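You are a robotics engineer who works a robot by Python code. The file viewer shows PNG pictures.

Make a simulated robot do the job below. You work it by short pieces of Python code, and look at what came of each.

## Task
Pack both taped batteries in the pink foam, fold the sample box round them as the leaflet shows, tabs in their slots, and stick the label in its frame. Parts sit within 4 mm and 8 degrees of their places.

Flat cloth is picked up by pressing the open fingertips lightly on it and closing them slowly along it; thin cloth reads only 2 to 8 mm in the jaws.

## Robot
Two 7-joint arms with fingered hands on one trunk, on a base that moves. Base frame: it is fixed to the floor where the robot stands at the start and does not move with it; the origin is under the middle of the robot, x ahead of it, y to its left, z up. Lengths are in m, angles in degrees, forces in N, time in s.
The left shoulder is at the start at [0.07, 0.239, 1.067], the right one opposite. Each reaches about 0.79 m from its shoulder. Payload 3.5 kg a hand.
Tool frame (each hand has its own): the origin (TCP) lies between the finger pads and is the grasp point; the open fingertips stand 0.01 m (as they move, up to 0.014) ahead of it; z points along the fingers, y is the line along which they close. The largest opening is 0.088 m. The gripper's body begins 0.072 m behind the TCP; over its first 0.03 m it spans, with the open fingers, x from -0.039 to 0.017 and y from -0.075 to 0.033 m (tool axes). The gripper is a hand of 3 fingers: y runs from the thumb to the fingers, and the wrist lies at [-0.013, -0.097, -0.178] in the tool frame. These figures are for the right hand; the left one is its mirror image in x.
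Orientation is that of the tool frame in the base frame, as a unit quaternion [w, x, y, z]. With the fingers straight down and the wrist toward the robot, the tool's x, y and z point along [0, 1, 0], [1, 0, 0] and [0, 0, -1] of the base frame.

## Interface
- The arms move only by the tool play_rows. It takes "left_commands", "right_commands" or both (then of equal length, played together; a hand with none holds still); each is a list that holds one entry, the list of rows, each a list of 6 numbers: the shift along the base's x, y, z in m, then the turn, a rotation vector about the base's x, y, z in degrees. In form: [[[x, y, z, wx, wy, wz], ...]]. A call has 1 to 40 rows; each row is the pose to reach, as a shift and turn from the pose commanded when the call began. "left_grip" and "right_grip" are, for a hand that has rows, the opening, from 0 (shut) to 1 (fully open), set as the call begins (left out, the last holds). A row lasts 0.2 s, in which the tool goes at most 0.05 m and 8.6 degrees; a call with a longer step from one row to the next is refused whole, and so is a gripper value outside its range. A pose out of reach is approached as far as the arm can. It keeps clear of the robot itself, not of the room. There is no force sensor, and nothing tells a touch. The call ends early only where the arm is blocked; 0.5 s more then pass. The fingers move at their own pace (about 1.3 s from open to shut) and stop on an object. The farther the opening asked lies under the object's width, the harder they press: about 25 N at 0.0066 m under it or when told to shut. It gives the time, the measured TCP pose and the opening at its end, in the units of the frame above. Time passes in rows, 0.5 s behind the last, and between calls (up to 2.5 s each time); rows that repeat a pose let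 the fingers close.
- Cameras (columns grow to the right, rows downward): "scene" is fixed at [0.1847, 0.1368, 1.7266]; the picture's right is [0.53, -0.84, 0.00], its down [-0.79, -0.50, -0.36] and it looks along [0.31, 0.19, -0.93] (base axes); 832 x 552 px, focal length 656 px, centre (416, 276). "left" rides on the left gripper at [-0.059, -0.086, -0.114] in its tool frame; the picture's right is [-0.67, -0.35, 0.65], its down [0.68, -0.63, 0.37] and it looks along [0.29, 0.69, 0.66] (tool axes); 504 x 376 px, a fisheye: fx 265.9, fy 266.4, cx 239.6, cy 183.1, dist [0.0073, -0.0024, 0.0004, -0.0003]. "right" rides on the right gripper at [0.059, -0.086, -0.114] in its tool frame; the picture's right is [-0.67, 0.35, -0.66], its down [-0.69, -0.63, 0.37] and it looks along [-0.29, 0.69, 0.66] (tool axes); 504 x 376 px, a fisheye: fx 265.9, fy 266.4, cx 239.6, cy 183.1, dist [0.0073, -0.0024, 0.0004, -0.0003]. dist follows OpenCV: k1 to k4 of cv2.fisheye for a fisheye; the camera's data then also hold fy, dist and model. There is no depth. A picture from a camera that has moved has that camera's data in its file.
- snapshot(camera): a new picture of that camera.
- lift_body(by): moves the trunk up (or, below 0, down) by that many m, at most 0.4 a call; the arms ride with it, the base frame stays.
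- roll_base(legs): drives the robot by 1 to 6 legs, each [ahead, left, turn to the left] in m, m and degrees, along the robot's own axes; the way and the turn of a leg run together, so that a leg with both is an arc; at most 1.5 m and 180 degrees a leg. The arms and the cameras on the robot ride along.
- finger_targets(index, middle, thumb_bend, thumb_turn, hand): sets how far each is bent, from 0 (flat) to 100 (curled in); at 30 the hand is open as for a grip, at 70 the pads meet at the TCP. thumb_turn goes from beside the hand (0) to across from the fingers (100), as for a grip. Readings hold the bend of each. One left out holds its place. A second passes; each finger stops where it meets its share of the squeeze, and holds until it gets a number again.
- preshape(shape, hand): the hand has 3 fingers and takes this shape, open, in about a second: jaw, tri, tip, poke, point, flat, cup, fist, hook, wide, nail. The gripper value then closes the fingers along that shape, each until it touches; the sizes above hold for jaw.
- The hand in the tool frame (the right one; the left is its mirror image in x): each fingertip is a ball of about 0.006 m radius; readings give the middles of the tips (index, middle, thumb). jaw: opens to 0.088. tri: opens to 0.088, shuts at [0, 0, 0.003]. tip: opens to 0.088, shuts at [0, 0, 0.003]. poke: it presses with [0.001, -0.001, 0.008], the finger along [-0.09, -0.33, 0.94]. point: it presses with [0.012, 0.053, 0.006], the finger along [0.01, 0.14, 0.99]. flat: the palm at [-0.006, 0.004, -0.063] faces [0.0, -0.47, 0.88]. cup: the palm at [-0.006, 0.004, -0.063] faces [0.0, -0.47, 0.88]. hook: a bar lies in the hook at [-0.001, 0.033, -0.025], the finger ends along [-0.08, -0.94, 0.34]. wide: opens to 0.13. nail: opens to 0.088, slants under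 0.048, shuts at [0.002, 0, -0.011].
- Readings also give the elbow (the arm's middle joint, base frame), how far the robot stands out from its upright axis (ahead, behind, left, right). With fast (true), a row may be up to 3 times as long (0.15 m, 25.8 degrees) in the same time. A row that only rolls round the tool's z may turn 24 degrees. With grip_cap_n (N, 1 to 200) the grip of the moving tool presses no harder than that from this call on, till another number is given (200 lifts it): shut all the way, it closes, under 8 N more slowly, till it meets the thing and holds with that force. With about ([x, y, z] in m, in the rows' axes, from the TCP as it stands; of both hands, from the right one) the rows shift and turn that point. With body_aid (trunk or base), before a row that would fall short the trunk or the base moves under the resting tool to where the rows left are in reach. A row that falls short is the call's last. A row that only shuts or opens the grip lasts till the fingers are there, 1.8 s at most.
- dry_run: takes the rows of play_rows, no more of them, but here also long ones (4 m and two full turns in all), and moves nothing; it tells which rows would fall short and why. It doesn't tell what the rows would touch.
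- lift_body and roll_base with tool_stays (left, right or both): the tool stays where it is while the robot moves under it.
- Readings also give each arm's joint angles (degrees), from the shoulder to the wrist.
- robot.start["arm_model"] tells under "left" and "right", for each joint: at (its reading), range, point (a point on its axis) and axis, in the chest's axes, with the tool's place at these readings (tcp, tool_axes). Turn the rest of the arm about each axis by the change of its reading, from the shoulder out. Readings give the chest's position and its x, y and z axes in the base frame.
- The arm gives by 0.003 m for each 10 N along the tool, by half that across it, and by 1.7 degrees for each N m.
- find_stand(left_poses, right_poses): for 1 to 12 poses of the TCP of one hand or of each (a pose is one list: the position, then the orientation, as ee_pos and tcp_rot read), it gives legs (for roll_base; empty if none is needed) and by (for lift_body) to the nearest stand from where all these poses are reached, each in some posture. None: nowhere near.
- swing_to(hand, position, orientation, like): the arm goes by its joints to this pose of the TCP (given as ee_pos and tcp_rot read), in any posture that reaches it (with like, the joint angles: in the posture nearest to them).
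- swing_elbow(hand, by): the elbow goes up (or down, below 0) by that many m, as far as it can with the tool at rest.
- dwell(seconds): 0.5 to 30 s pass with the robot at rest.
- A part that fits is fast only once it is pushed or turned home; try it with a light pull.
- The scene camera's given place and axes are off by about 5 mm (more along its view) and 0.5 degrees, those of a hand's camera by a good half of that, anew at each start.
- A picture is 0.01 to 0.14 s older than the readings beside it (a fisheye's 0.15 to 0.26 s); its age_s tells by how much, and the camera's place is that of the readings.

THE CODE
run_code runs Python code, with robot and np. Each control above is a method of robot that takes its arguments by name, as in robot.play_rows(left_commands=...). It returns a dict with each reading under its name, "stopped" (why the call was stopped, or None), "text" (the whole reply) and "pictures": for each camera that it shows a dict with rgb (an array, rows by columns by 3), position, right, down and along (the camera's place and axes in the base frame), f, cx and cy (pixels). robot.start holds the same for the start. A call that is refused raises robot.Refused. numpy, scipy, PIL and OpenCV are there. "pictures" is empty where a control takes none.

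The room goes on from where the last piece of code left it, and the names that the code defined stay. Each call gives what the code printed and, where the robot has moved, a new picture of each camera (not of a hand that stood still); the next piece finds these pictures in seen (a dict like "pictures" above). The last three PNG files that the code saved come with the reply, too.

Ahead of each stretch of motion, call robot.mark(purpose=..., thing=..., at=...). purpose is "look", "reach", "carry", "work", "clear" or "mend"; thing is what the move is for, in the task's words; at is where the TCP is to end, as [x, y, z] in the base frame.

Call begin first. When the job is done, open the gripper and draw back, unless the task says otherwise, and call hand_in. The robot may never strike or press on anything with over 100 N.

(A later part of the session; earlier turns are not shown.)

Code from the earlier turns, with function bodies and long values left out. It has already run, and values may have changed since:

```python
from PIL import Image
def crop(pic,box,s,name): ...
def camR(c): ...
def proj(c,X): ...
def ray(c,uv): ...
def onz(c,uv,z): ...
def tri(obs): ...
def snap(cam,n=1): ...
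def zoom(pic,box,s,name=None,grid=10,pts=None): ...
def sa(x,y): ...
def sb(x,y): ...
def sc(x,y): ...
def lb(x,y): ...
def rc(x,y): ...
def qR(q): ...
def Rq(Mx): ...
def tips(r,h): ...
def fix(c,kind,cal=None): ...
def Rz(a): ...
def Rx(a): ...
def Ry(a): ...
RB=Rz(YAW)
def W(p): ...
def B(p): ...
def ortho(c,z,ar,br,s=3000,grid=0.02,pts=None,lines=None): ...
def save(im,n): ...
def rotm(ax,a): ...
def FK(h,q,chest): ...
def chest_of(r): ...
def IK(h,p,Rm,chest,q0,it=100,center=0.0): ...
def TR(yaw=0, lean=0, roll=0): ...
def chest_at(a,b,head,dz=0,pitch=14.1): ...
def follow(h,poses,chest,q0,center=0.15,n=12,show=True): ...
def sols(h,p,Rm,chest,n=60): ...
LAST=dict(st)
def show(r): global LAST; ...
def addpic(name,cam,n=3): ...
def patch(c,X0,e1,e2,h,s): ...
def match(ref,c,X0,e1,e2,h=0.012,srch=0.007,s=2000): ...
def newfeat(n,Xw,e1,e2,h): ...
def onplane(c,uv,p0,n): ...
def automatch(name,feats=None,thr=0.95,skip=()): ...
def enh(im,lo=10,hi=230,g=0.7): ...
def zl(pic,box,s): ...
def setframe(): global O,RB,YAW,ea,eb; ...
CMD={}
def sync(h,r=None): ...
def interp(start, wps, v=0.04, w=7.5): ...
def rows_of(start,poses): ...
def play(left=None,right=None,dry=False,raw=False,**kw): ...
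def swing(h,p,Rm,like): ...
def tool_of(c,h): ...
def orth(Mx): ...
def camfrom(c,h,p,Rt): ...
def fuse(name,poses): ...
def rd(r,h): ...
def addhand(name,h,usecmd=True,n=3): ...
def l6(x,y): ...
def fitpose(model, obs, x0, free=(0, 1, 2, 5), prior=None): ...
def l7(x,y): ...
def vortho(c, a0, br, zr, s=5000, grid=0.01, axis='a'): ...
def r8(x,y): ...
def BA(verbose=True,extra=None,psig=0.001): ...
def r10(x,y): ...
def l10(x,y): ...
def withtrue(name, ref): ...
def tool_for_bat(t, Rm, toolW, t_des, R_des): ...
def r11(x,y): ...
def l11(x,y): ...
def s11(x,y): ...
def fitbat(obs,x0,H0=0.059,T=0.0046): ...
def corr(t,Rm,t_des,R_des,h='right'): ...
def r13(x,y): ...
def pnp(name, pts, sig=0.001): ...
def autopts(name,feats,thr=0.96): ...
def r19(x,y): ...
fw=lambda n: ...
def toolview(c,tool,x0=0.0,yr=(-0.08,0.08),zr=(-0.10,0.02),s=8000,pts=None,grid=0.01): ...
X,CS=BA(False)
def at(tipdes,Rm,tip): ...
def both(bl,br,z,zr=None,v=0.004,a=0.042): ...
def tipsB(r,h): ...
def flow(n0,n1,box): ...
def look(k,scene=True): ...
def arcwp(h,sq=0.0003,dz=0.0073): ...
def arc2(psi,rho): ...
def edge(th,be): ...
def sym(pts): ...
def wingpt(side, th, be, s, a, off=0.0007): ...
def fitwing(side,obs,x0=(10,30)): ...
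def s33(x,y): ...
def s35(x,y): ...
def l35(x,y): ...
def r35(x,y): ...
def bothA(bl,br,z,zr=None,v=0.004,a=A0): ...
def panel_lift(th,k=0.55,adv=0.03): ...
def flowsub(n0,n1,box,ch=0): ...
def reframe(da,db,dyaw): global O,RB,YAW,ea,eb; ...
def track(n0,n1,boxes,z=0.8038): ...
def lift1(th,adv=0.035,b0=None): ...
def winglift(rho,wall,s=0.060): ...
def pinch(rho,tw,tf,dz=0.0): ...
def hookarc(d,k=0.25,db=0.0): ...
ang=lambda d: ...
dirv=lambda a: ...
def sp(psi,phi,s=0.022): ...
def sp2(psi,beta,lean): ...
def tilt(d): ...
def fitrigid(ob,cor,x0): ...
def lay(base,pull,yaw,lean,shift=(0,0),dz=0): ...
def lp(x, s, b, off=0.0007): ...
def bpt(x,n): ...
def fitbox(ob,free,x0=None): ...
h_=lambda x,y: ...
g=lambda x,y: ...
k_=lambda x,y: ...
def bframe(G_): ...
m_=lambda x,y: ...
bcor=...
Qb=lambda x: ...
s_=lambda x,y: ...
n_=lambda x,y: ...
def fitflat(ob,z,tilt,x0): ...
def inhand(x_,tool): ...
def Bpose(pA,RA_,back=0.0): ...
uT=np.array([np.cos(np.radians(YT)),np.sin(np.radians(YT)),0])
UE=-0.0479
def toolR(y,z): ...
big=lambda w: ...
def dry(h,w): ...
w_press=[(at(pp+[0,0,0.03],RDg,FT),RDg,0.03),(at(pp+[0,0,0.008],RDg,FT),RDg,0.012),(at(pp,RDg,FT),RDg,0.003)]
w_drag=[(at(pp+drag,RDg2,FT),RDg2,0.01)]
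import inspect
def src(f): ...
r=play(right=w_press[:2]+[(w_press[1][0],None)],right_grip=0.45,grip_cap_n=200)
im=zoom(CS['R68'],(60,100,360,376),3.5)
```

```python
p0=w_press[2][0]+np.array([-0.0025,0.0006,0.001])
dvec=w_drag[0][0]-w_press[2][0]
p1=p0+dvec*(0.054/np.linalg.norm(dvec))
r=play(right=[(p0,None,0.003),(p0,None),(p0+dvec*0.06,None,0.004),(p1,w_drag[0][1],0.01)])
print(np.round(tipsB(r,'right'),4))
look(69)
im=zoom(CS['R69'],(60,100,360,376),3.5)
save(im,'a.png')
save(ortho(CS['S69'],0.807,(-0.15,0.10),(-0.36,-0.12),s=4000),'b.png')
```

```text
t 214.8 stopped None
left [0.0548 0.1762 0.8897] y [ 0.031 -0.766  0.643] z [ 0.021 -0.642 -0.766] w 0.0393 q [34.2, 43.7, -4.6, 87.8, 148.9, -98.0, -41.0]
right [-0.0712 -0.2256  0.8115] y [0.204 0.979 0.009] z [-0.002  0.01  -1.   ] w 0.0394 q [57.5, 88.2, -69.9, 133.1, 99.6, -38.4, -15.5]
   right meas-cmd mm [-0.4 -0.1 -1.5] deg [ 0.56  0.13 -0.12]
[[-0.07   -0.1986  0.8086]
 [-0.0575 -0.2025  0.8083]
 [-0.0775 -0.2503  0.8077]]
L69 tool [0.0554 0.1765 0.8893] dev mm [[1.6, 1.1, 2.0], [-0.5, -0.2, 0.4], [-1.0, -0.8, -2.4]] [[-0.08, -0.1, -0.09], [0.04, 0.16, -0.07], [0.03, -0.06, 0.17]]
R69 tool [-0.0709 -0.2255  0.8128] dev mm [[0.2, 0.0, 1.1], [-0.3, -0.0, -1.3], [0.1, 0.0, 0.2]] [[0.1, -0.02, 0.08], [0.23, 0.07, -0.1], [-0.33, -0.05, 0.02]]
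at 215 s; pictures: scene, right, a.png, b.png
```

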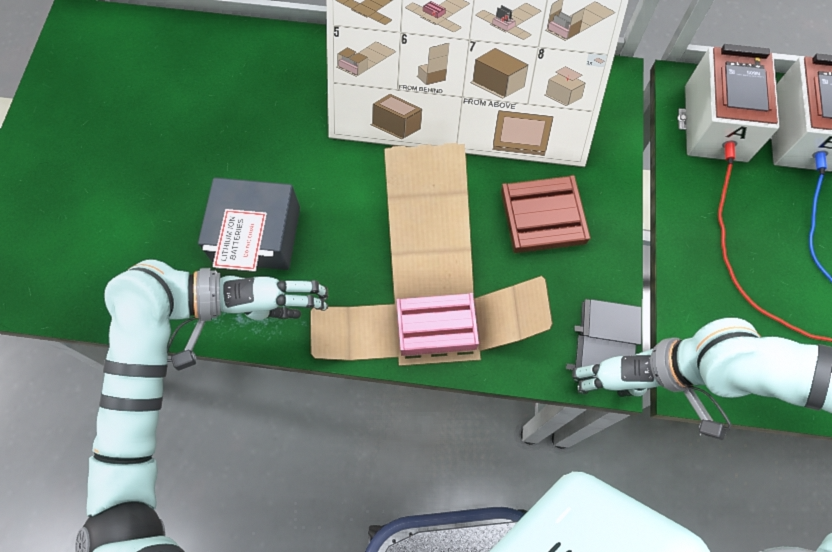

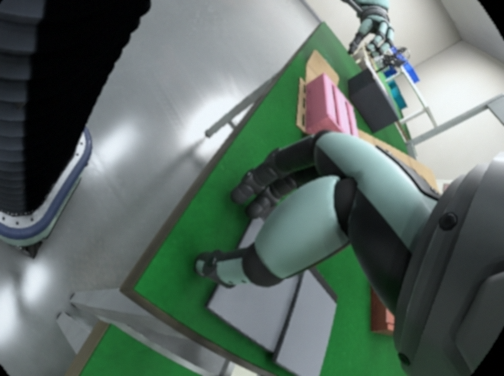

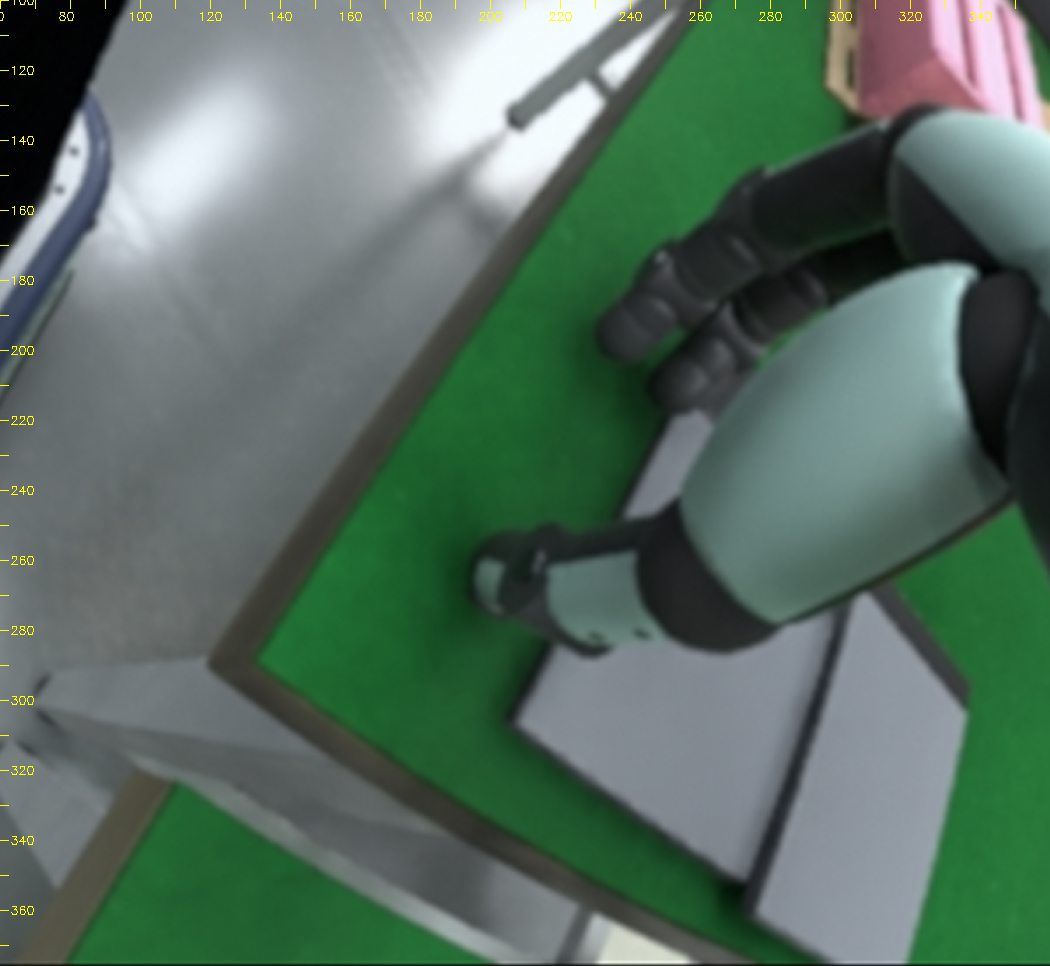

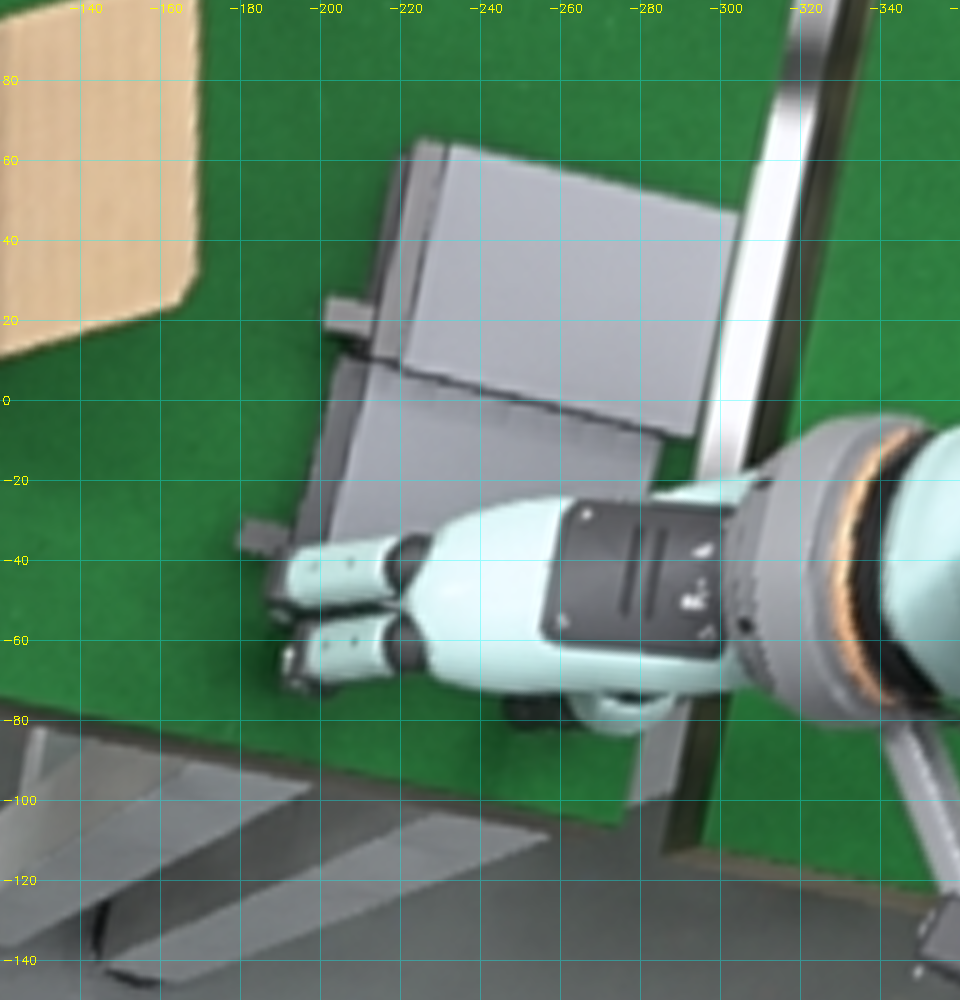

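```python
# tips in the tool frame at this opening
def tipsT(r,h):
    return (tips(r,h)-np.array(r[h+'_ee_pos']))@qR(r[h+'_tcp_rot'])
TT45=np.array([[0.0050,0.0250,0.0040],[-0.0095,0.0255,0.0040],[0.0,-0.0266,0.0030]])
print(np.round(tipsT(LAST,'right'),4))
def dirv(d): return np.array([np.cos(np.radians(d)),np.sin(np.radians(d)),0])
e1=dirv(-14.1); l1=dirv(75.9)
c1=np.array([-0.0277,-0.2422,0]); c2=np.array([0.028,-0.262,0])
Rpush=TR(86.3,0); Rpull=TR(70.5,0)
mPush=(TT45[1]+TT45[2])/2; mPull=(TT45[0]+TT45[2])/2
def tcp_for(mid,Rm,m,z):
    p=np.array(mid,float)-RB.T@Rm@m; p[2]=z; return p
near2=c2-e1*0.0295
pa=tcp_for(near2-e1*0.022+l1*0.001,Rpush,mPush,0.8205)
pb=tcp_for(near2-e1*0.009+l1*0.001,Rpush,mPush,0.8178)
pc=pb+dirv(-10)*0.036
far1=c1+e1*0.0295
pd=tcp_for(far1+e1*0.0085+l1*0.002,Rpull,mPull,0.8178)
pe=pd.copy(); pe[2]=0.8138
for n,p,Rm in(('pa',pa,Rpush),('pb',pb,Rpush),('pc',pc,Rpush),('pd',pd,Rpull)):
    T=p+TT45@(RB.T@Rm).T
    print(n,np.round(p,4),'tips dist behind far edge of battery 1',np.round((T-far1)@e1*1000,1),'along',np.round((T-c1)@l1*1000,1))
cur=B(CMD['right'][0])
w=[(cur+np.array([-0.002,0,0.009]),None,0.01),(pa,Rpush,0.02),(pb,None,0.01),(pc,None,0.008),(pd,Rpull,0.01)]
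play(right=w,dry=True)
```

```text
[[ 0.0043  0.0266  0.0032]
 [-0.0087  0.0254  0.0034]
 [ 0.0012 -0.0255  0.0036]]
pa [-0.0264 -0.2476  0.8205] tips dist behind far edge of battery 1 [-36.4 -22.2 -22.1] along [ 18.7  21.8 -31.1]
pb [-0.0138 -0.2508  0.8178] tips dist behind far edge of battery 1 [-23.4  -9.2  -9.1] along [ 18.7  21.8 -31.1]
pc [ 0.0217 -0.257   0.8178] tips dist behind far edge of battery 1 [12.6 26.7 26.8] along [ 21.3  24.4 -28.5]
pd [ 0.0123 -0.2496  0.8178] tips dist behind far edge of battery 1 [ 8.4 22.9  8.6] along [ 27.9  27.1 -23.9]
14 rows every row is in reach
right fingertips at the last pose, as now bent (base frame): [[0.553, 0.058, 0.814], [0.566, 0.062, 0.814], [0.572, 0.009, 0.813]]
at 215 s; pictures: scene
```

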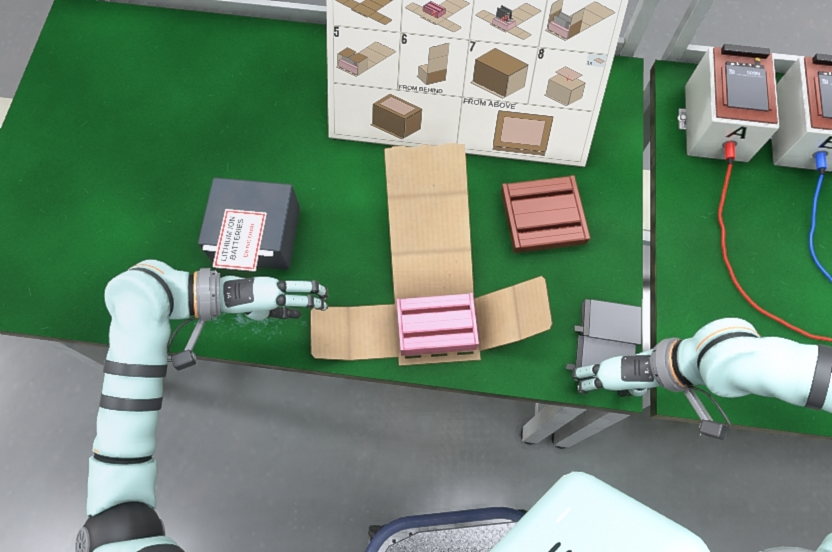

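```python
print({k:np.round(v,4) for k,v in bcor.items()})
c=CS['R68']
for n,uv in dict(cellNL=(198,152.7),NR=(130.6,237.5),tapeNL=(204.3,147.5),FR=(213,302),tabA=(216.5,143),tabB=(223.5,149.5)).items():
    p=B(onz(c,np.array(uv,float),0.8068)); print(n,np.round(p,4),'l,e',np.round([(p-c1)@l1,(p-c1)@e1],4))
c=CS['R69']
for n,uv in dict(NR=(206.5,305.5),FR=(273,352)).items():
    p=B(onz(c,np.array(uv,float),0.8068)); print(n,np.round(p,4),'l,e',np.round([(p-c1)@l1,(p-c1)@e1],4))
save(ortho(CS['R68'],0.8068,(-0.09,0.07),(-0.32,-0.16),s=6000,grid=0.01),'a.png')
save(ortho(CS['R67'],0.8068,(-0.09,0.07),(-0.32,-0.16),s=6000,grid=0.01),'b.png')
```

```text
{'TN': array([0.0378, 0.0295, 0.    ]), 'BN': array([ 0.0378, -0.0295,  0.    ]), 'TT': array([-0.0378,  0.0295,  0.    ]), 'BT': array([-0.0378, -0.0295,  0.    ]), 'TTt': array([-0.0456,  0.0295,  0.    ]), 'BTt': array([-0.0456, -0.0295,  0.    ])}
cellNL [-0.0478 -0.1994  0.8068] l,e [ 0.0366 -0.0299]
NR [-0.0663 -0.2719  0.8068] l,e [-0.0382 -0.0303]
tapeNL [-0.0448 -0.1921  0.8068] l,e [ 0.0444 -0.0288]
FR [-0.0103 -0.286   0.8068] l,e [-0.0383  0.0276]
tabA [-0.0372 -0.1813  0.8068] l,e [ 0.0568 -0.0241]
tabB [-0.0302 -0.1824  0.8068] l,e [ 0.0574 -0.017 ]
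NR [-0.0697 -0.2713  0.8068] l,e [-0.0384 -0.0337]
FR [-0.013  -0.2859  0.8068] l,e [-0.0388  0.0249]
at 215 s; pictures: a.png, b.png
```

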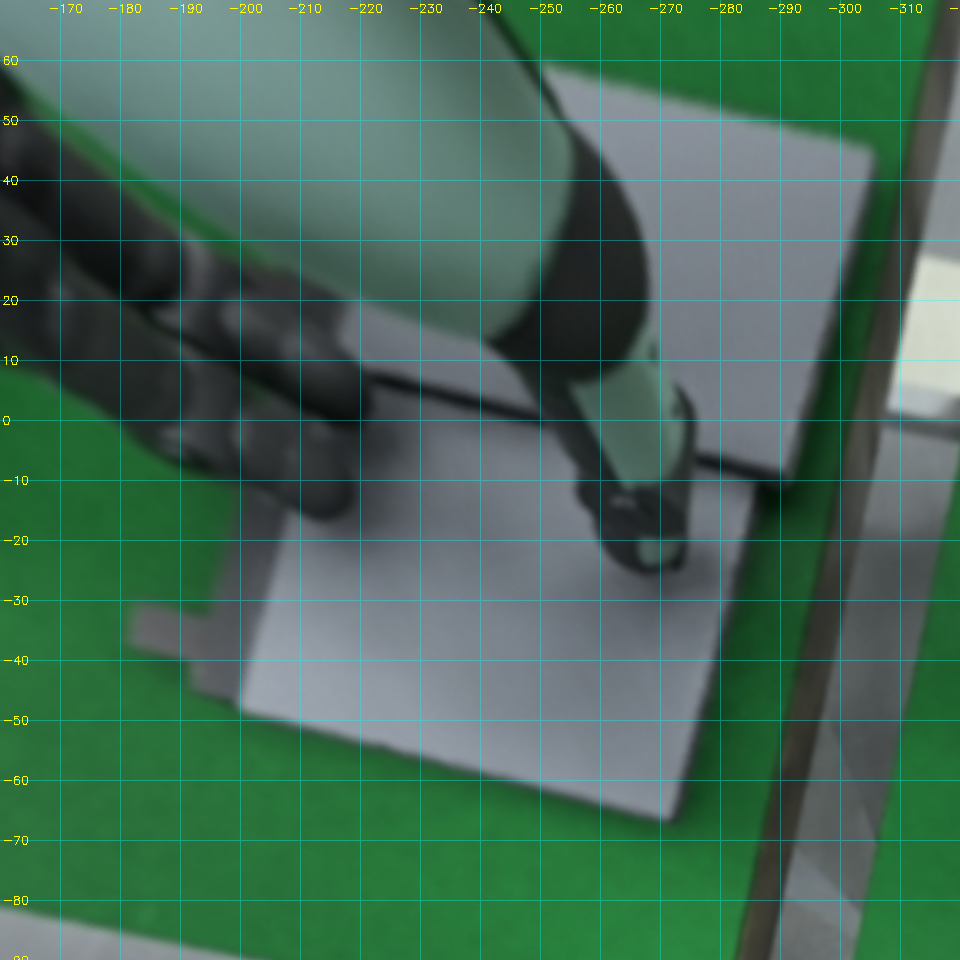

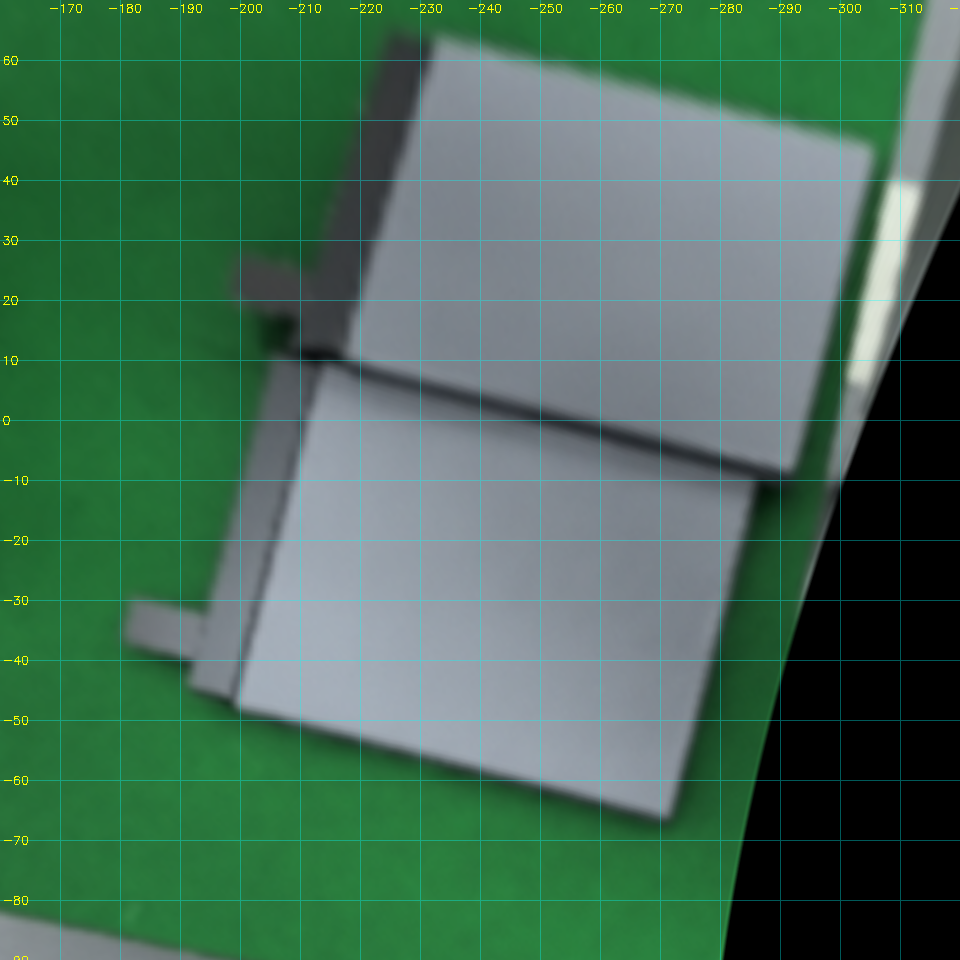

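```python
Rend=TR(75.9,0)
pg=c1+l1*0.0042+e1*0.004; pg[2]=0.8195
cur=B(CMD['right'][0])
robot.mark(purpose='mend',thing='battery 1 (hold its ends, slide it to the table edge)',at=W(pg+np.array([0,0,-0.0075])).tolist())
w=[(cur+np.array([-0.001,0,0.011]),None,0.011),((cur+pg)/2*np.array([1,1,0])+np.array([0,0,0.826]),None,0.02),(pg+np.array([0,0,0.004]),Rend,0.02),(pg,None,0.01)]
r=play(right=w,right_grip=1.0)
T=tipsB(r,'right'); print(np.round(T,4),'l',np.round((T-c1*[1,1,0])@l1,4),'e',np.round((T-c1)@e1,4))
look(70)
print(np.round(tipsT(r,'right'),4))
c=CS['R70']
corn=[c1+l1*l+e1*e+np.array([0,0,0.8068]) for l in(-0.0384,0.037,0.0448) for e in(-0.030,0.029)]
save(zoom(c,(120,100,360,340),4.5,pts=list(proj(c,W(np.array(corn))))+list(proj(c,W(T)))),'a.png')
```

```text
t 216.7 stopped None
left [0.0547 0.1763 0.8896] y [ 0.031 -0.766  0.643] z [ 0.021 -0.642 -0.766] w 0.0393 q [34.2, 43.7, -4.6, 87.8, 148.9, -98.0, -41.0]
right [-0.0235 -0.24    0.819 ] y [0.24  0.971 0.009] z [-0.01   0.011 -1.   ] w 0.0834 q [59.8, 86.0, -67.8, 123.7, 111.5, -42.4, -22.9]
   right meas-cmd mm [-0.7 -0.9 -0.5] deg [0.65 0.58 0.22]
[[-0.0167 -0.1914  0.8176]
 [-0.0039 -0.1946  0.8148]
 [-0.035  -0.2892  0.8177]] l [ 0.0519  0.052  -0.0474] e [-0.0017  0.0115  0.0044]
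L70 tool [0.0553 0.1765 0.8893] dev mm [[1.5, 1.0, 2.1], [-0.6, -0.2, 0.3], [-1.0, -0.8, -2.3]] [[-0.07, -0.1, -0.09], [0.04, 0.16, -0.07], [0.03, -0.06, 0.16]]
R70 tool [-0.0233 -0.2396  0.8192] dev mm [[-0.3, -0.1, -0.0], [-0.2, -0.4, -0.2], [0.5, 0.5, 0.3]] [[0.18, 0.05, 0.02], [0.24, 0.26, 0.1], [-0.42, -0.32, -0.12]]
[[ 0.005   0.0488  0.0019]
 [-0.0082  0.0488  0.0045]
 [-0.0007 -0.0505  0.0009]]
at 217 s; pictures: scene, right, a.png
```

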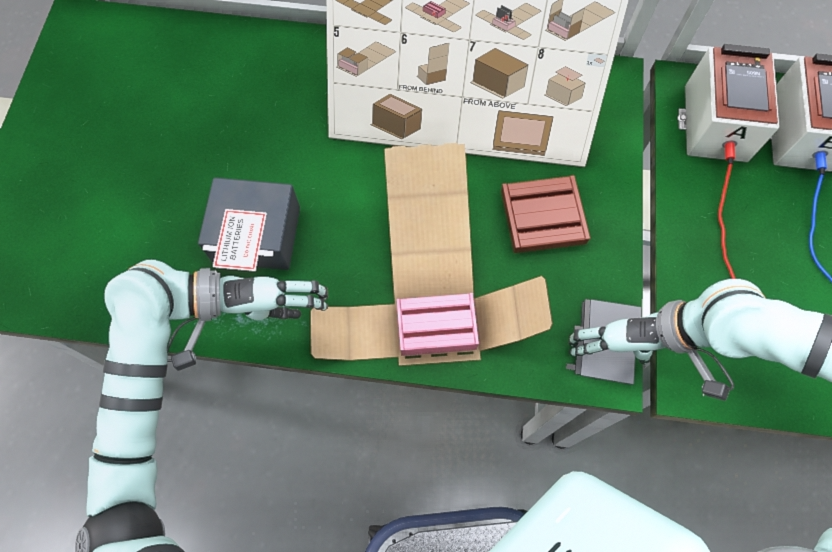

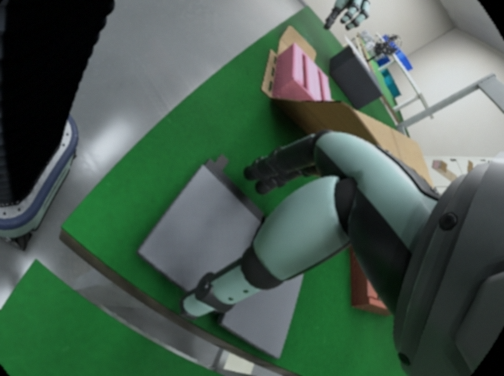

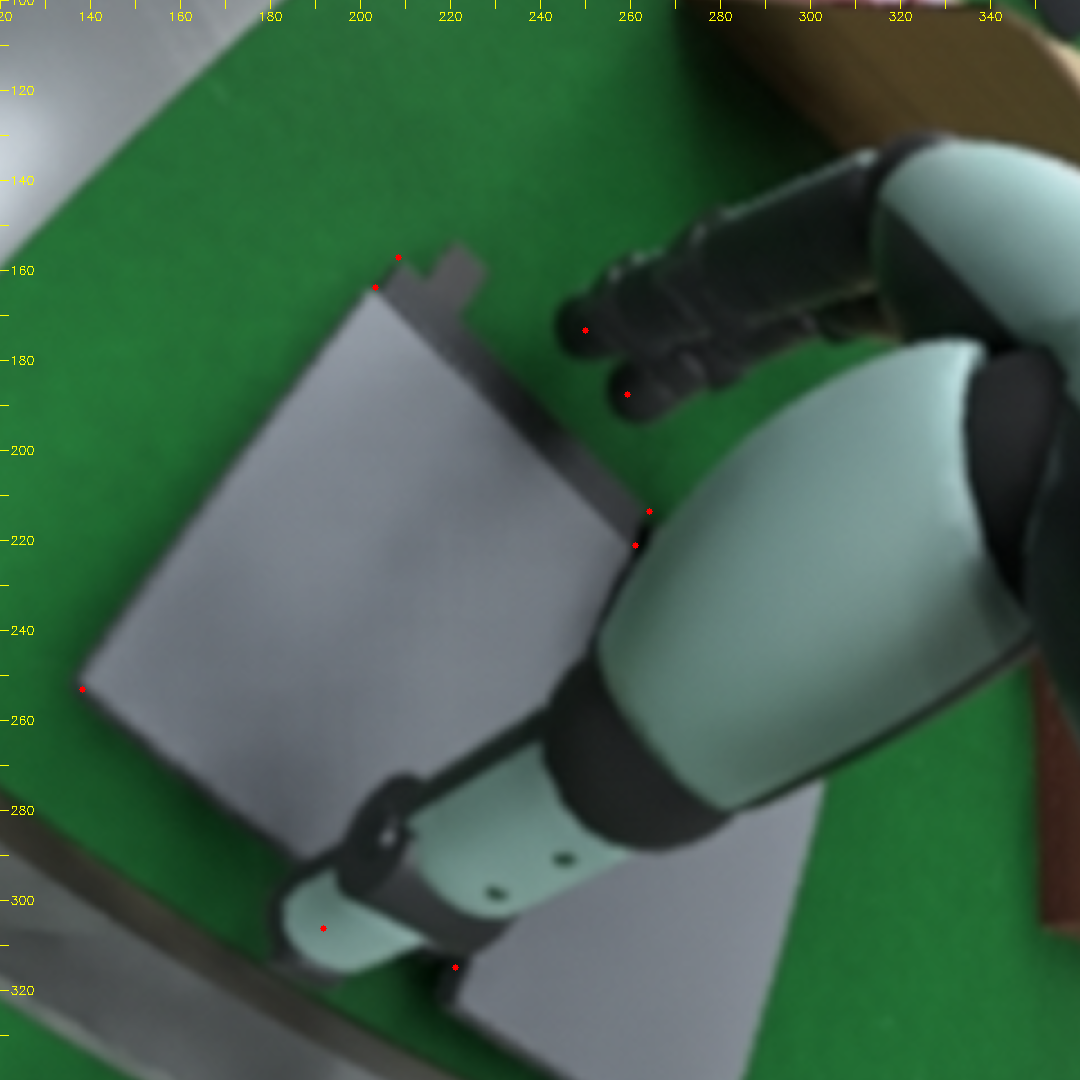

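```python
pg2=pg+l1*0.0007+e1*0.001; pg2[2]=0.8118
r=play(right=[(pg2,None,0.005)])
r=play(right=[(pg2,None),(pg2,None)],right_grip=0.89,grip_cap_n=20)
print(np.round(tipsB(r,'right'),4))
dvec=w_drag[0][0]-w_press[2][0]; u=dvec/np.linalg.norm(dvec); print(dvec,np.degrees(np.arctan2(-u[1],-u[0])))
r=play(right=[(pg2+u*0.005+np.array([0,0,0.0003]),None,0.005),(pg2+u*0.030+np.array([0,0,0.0003]),TR(77.2,0),0.0125)])
print(np.round(tipsB(r,'right'),4))
look(71)
save(zoom(CS['R71'],(80,100,360,376),3.6),'a.png')
```

```text
t 217.6 stopped None
left [0.0548 0.1762 0.8896] y [ 0.031 -0.766  0.643] z [ 0.021 -0.642 -0.766] w 0.0393 q [34.2, 43.7, -4.6, 87.8, 148.9, -98.0, -41.0]
right [-0.0216 -0.2397  0.811 ] y [0.24  0.971 0.006] z [-0.009  0.009 -1.   ] w 0.0834 q [59.0, 84.9, -68.1, 122.5, 110.7, -41.9, -23.6]
   right meas-cmd mm [ 0.1 -1.1 -0.8] deg [0.5  0.52 0.22]
t 218.8 stopped None
left [0.0547 0.1762 0.8895] y [ 0.031 -0.766  0.643] z [ 0.021 -0.642 -0.766] w 0.0393 q [34.2, 43.7, -4.6, 87.8, 148.9, -98.0, -41.1]
right [-0.022  -0.2398  0.81  ] y [0.242 0.97  0.006] z [-0.009  0.009 -1.   ] w 0.0805 q [59.1, 85.0, -68.1, 122.6, 110.7, -42.1, -23.5]
   right meas-cmd mm [-0.3 -1.1 -1.8] deg [0.5  0.52 0.11]
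[[-0.0162 -0.1933  0.8067]
 [-0.0017 -0.1961  0.8073]
 [-0.033  -0.2835  0.8076]]
[-0.0581  0.0202  0.    ] -19.121559176592374
t 220.1 stopped None
left [0.0548 0.1766 0.8893] y [ 0.031 -0.766  0.643] z [ 0.021 -0.642 -0.766] w 0.0393 q [34.2, 43.7, -4.6, 87.8, 148.9, -98.0, -41.1]
right [-0.0494 -0.2296  0.8127] y [0.224 0.975 0.007] z [-0.001  0.007 -1.   ] w 0.0759 q [58.1, 86.9, -68.6, 129.1, 103.9, -39.9, -18.0]
   right meas-cmd mm [ 0.6 -0.7  0.6] deg [ 0.41  0.06 -0.13]
[[-0.0444 -0.187   0.8095]
 [-0.0318 -0.1867  0.8103]
 [-0.0569 -0.2697  0.8099]]
L71 tool [0.0554 0.1767 0.8891] dev mm [[1.6, 1.2, 2.0], [-0.5, -0.1, 0.2], [-1.1, -1.1, -2.2]] [[-0.09, -0.09, -0.09], [0.05, 0.15, -0.07], [0.04, -0.06, 0.16]]
R71 tool [-0.0496 -0.2291  0.8129] dev mm [[0.3, 0.3, 1.0], [0.1, -0.5, -0.2], [-0.4, 0.2, -0.8]] [[0.28, -0.03, 0.07], [0.07, 0.04, -0.1], [-0.34, -0.02, 0.03]]
at 220 s; pictures: scene, right, a.png
```

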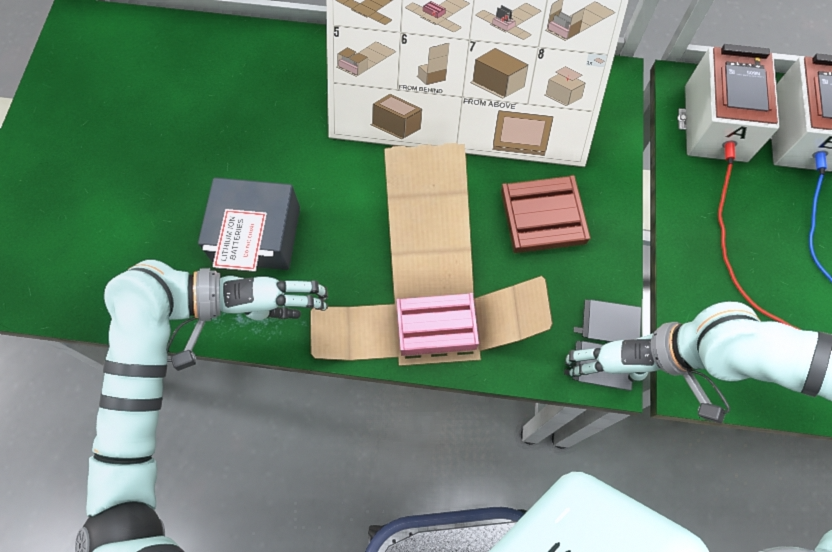

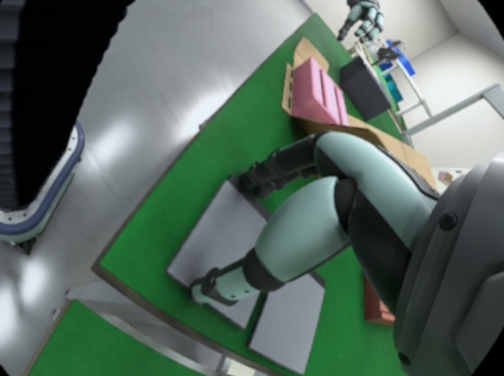

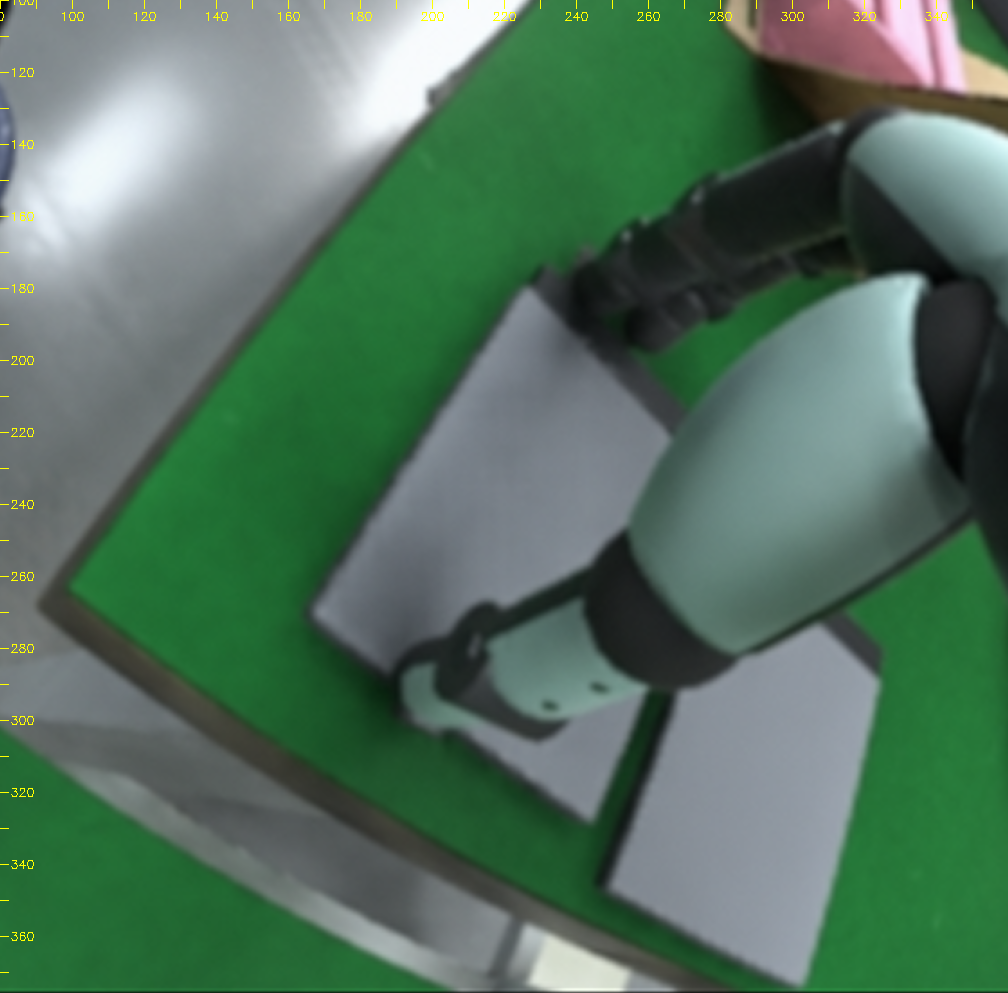

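```python
save(ortho(CS['R71'],0.8068,(-0.11,0.07),(-0.32,-0.16),s=5500,grid=0.01),'a.png')
save(ortho(CS['S71'],0.8068,(-0.11,0.07),(-0.32,-0.16),s=5500,grid=0.01),'b.png')
c=CS['R71']
for n,uv in dict(cellNL=(226.5,179),NR=(166,269.5),FR=(244.5,328),b2NR=(248.5,346),b2FR=(303,374),b2FL=(324.5,288.5)).items():
    p=B(onz(c,np.array(uv,float),0.8068)); print(n,np.round(p,4),'l,e',np.round([(p-c1)@l1,(p-c1)@e1],4))
```

```text
cellNL [-0.0583 -0.1938  0.8068] l,e [ 0.0395 -0.0415]
NR [-0.0773 -0.2656  0.8068] l,e [-0.0348 -0.0424]
FR [-0.0204 -0.2801  0.8068] l,e [-0.035   0.0164]
b2NR [-0.0146 -0.2901  0.8068] l,e [-0.0433  0.0244]
b2FR [ 0.0429 -0.3033  0.8068] l,e [-0.042   0.0834]
b2FL [ 0.0601 -0.2307  0.8068] l,e [0.0325 0.0823]
at 220 s; pictures: a.png, b.png
```

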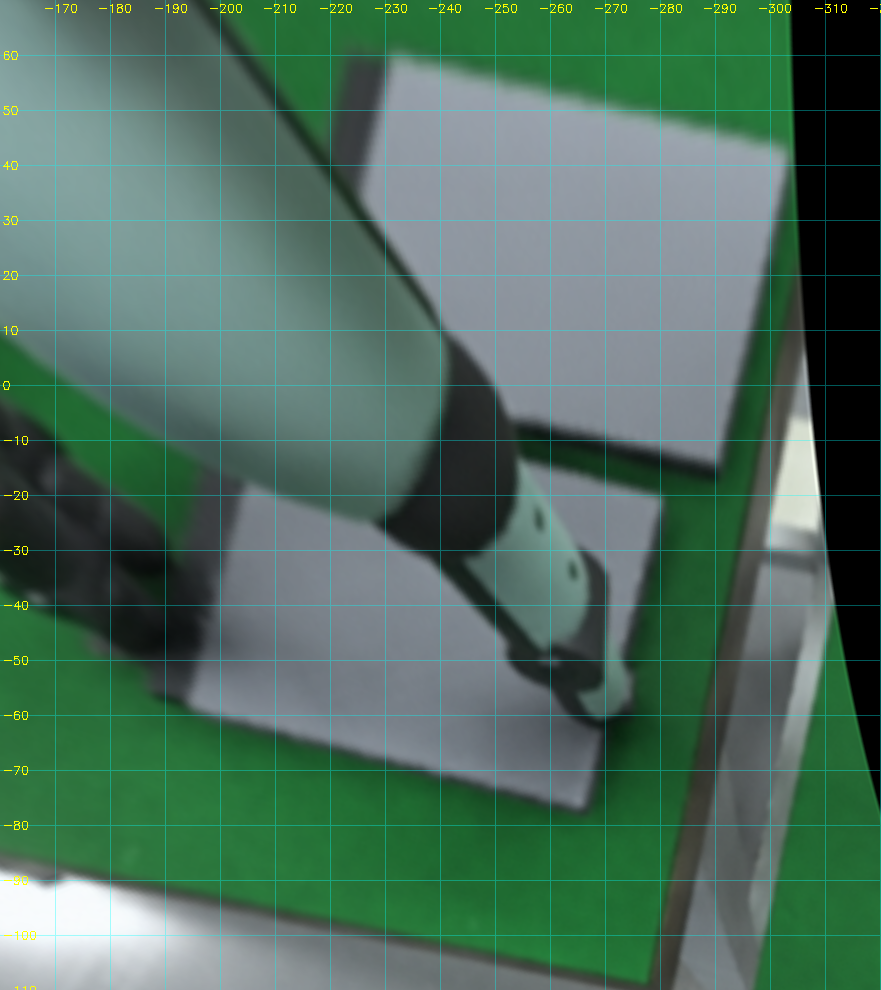

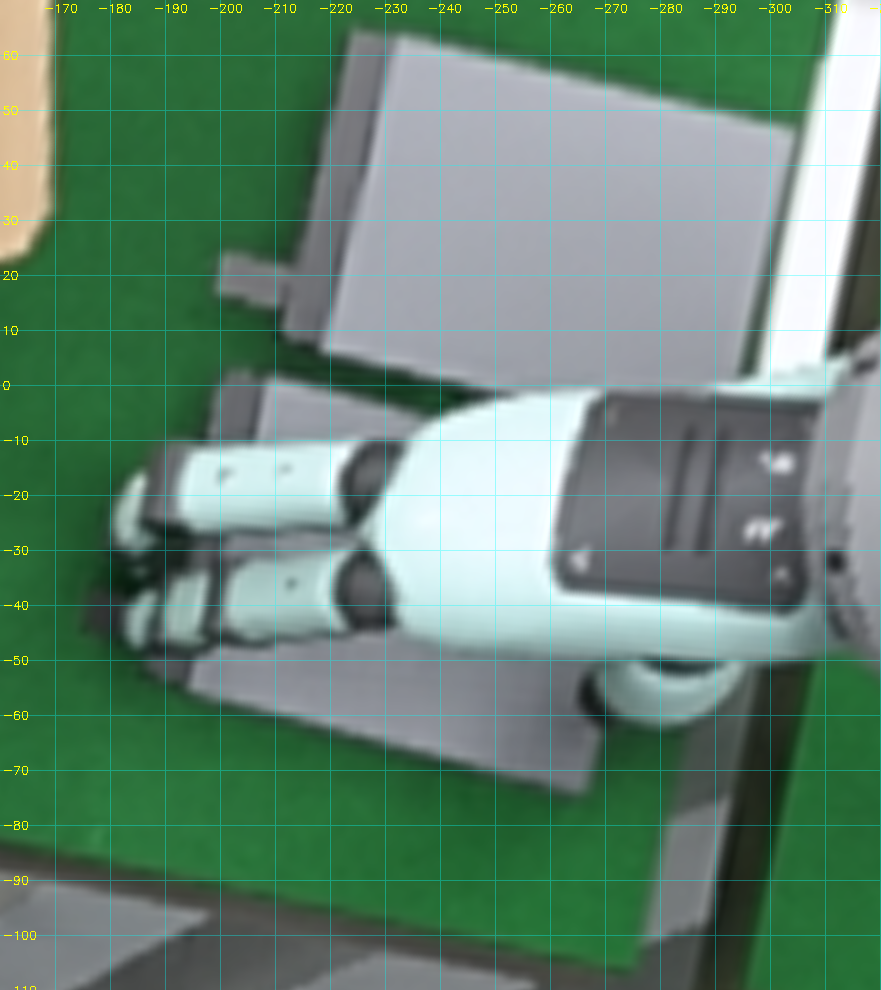

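```python
TT45=np.array([[0.0047,0.0258,0.0036],[-0.0090,0.0254,0.0037],[0.0003,-0.0260,0.0034]])
mPull=(TT45[0]+TT45[2])/2
Rp1=TR(71.0,0,-8); Rp2=TR(73.4,0,-8)
def tcp3(mid,Rm,m): return np.array(mid,float)-RB.T@Rm@m
zc=lambda z:np.array([0,0,z])
m0=c1+e1*0.0248+l1*0.006
q0=tcp3(m0+zc(0.820),Rp1,mPull); q1=tcp3(m0+zc(0.8105),Rp1,mPull)
q2=tcp3(m0+u*0.010+zc(0.8097),Rp1,mPull); q3=tcp3(m0+u*0.044+zc(0.8097),Rp2,mPull)
T=q1+TT45@(RB.T@Rp1).T; print(np.round((T-c1)@e1,4),np.round((T-c1)@l1,4),np.round(T[:,2],4))
cur=B(CMD['right'][0])
w=[(cur+zc(0.012),None,0.012),(q0,Rp1,0.017),(q1,None,0.005),(q1,None),(q2,None,0.005),(q3,Rp2,0.0085)]
r=play(right=w,right_grip=0.45,grip_cap_n=200)
T=tipsB(r,'right'); print(np.round((T-c1)@e1,4),np.round((T-c1)@l1,4),np.round(T[:,2],4))
look(72)
save(ortho(CS['R72'],0.8068,(-0.15,0.03),(-0.32,-0.14),s=5000,grid=0.01),'a.png')
save(ortho(CS['S72'],0.8068,(-0.15,0.03),(-0.32,-0.14),s=5000,grid=0.01),'b.png')
```

```text
[0.0249 0.0384 0.0247] [ 0.032   0.0304 -0.02  ] [0.8101 0.8119 0.8109]
t 223.8 stopped None
left [0.0548 0.1762 0.8895] y [ 0.031 -0.766  0.643] z [ 0.021 -0.642 -0.766] w 0.0393 q [34.2, 43.7, -4.6, 87.8, 148.9, -98.0, -41.0]
right [-0.0418 -0.2287  0.8127] y [0.288 0.958 0.003] z [ 0.129 -0.036 -0.991] w 0.0395 q [55.3, 87.1, -66.8, 133.9, 80.3, -37.8, 0.4]
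   right meas-cmd mm [ 0.1 -0.2 -0.8] deg [ 0.23  0.23 -0.15]
[-0.0214 -0.0057 -0.0182] [ 0.0348  0.0354 -0.0175] [0.8094 0.8102 0.8112]
L72 tool [0.0554 0.1765 0.8892] dev mm [[1.6, 1.1, 1.9], [-0.5, -0.2, 0.3], [-1.0, -0.8, -2.2]] [[-0.08, -0.09, -0.09], [0.04, 0.15, -0.07], [0.03, -0.06, 0.16]]
R72 tool [-0.0417 -0.2285  0.813 ] dev mm [[0.2, 0.1, -0.3], [-0.1, -0.1, -0.3], [-0.1, 0.1, 0.6]] [[0.14, 0.0, -0.08], [0.04, 0.11, -0.04], [-0.19, -0.12, 0.11]]
at 224 s; pictures: scene, right, a.png, b.png
```

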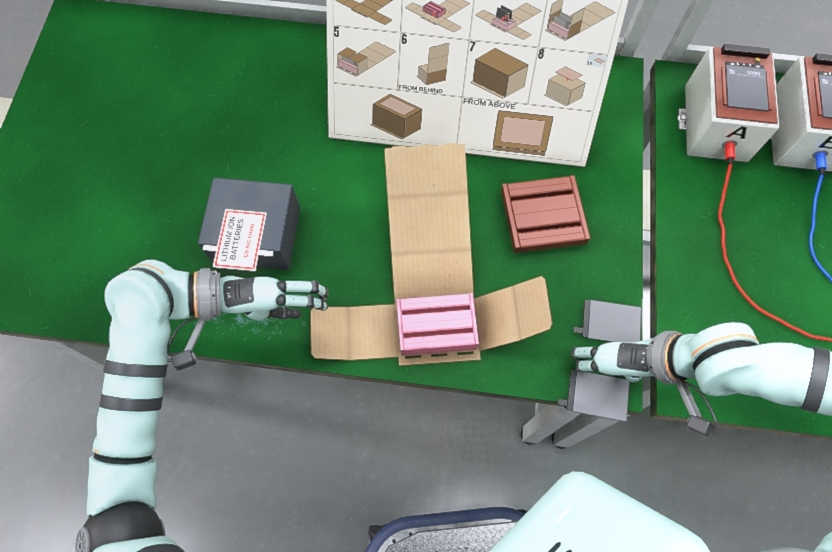

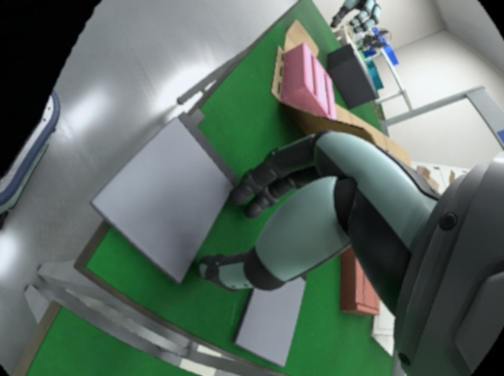

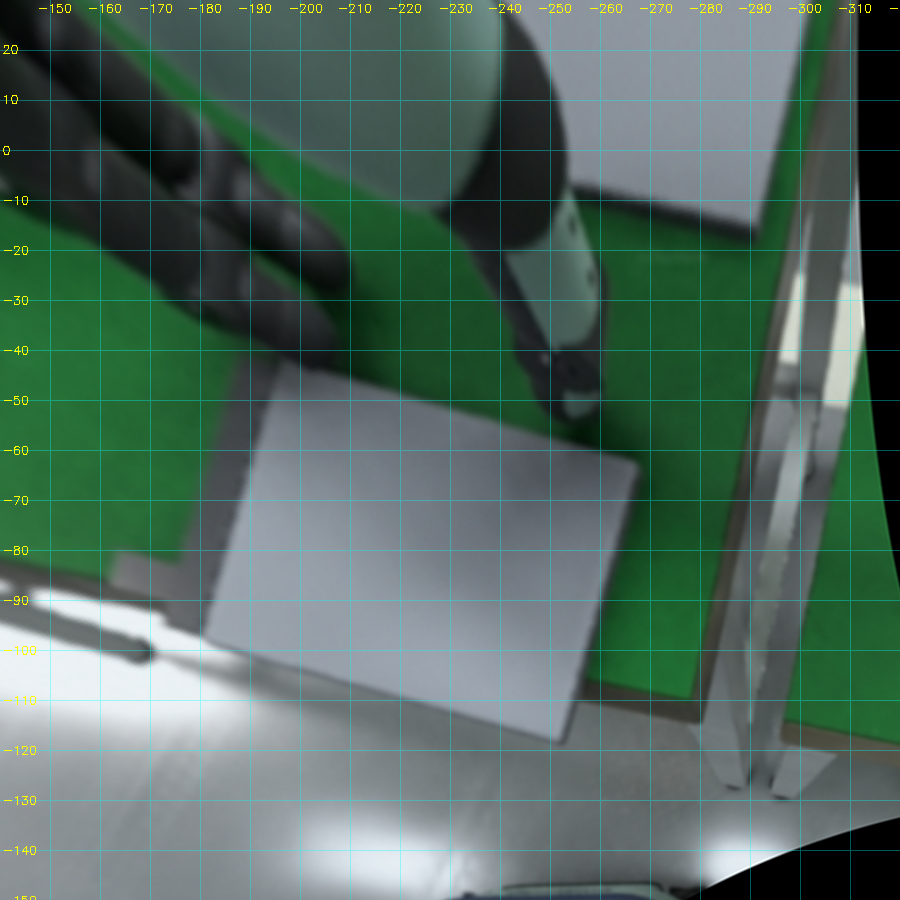

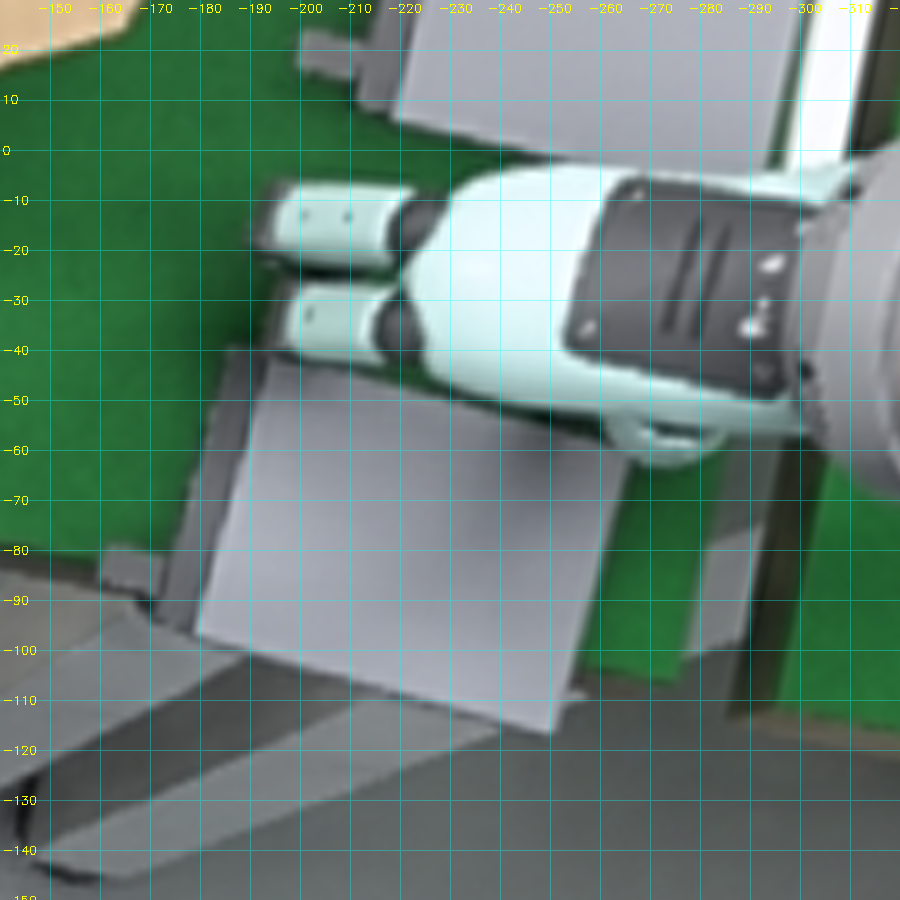

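```python
def meas_flat(names_uv,x0,z=0.8068):
    return fitflat(names_uv,z,0,x0)
c=CS['S72']
# table edge from the scene picture at mat height
for uvp in [(-0.1055,-0.2755),(-0.0800,-0.150)]:
    uv=proj(c,W(np.array([uvp[0],uvp[1],0.8068]))); p=B(onz(c,uv,0.802)); print(np.round(p,4),p@uT)
for p in [(-0.1165,-0.2505),(-0.0968,-0.179)]: print('near edge u',np.array([p[0],p[1],0])@uT,'overhang',UE-np.array([p[0],p[1],0])@uT)
Rp3=TR(76.0,0,-8)
m3=m0+u*0.044
q4=tcp3(m3-uT*0.0085+zc(0.8097),Rp3,mPull)
r=play(right=[(q4,Rp3,0.003),(q4,None),(q4+uT*0.003+zc(0.003),None),(q4+uT*0.002+zc(0.018),None,0.015)])
look(73)
save(ortho(CS['R73'],0.8068,(-0.15,0.03),(-0.32,-0.14),s=5000,grid=0.01),'a.png')
save(ortho(CS['S73'],0.8068,(-0.15,0.03),(-0.32,-0.14),s=5000,grid=0.01),'b.png')
```

```text
[-0.1048 -0.2772  0.802 ] -0.046707425918013384
[-0.0792 -0.1511  0.802 ] -0.04707720215751627
near edge u -0.06351589282600209 overhang 0.015615892826002092
near edge u -0.05865991157376722 overhang 0.010759911573767225
t 225.6 stopped None
left [0.0547 0.1763 0.8896] y [ 0.031 -0.766  0.643] z [ 0.021 -0.642 -0.766] w 0.0393 q [34.2, 43.7, -4.6, 87.8, 148.9, -98.0, -41.1]
right [-0.0486 -0.2271  0.8298] y [0.245 0.97  0.004] z [ 0.13  -0.029 -0.991] w 0.0389 q [57.4, 89.6, -66.5, 135.8, 86.8, -38.1, -4.9]
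   right meas-cmd mm [-0.4 -0.  -1.7] deg [ 0.31  0.29 -0.18]
L73 tool [0.0553 0.1765 0.8893] dev mm [[1.5, 1.1, 2.0], [-0.6, -0.2, 0.3], [-0.9, -0.9, -2.3]] [[-0.08, -0.1, -0.09], [0.04, 0.16, -0.07], [0.04, -0.06, 0.16]]
R73 tool [-0.0479 -0.2271  0.8308] dev mm [[0.9, 0.0, 0.3], [-0.6, -0.0, -1.0], [-0.2, -0.0, 0.7]] [[0.16, -0.05, -0.02], [0.07, 0.17, -0.08], [-0.24, -0.12, 0.1]]
at 226 s; pictures: scene, right, a.png, b.png
```

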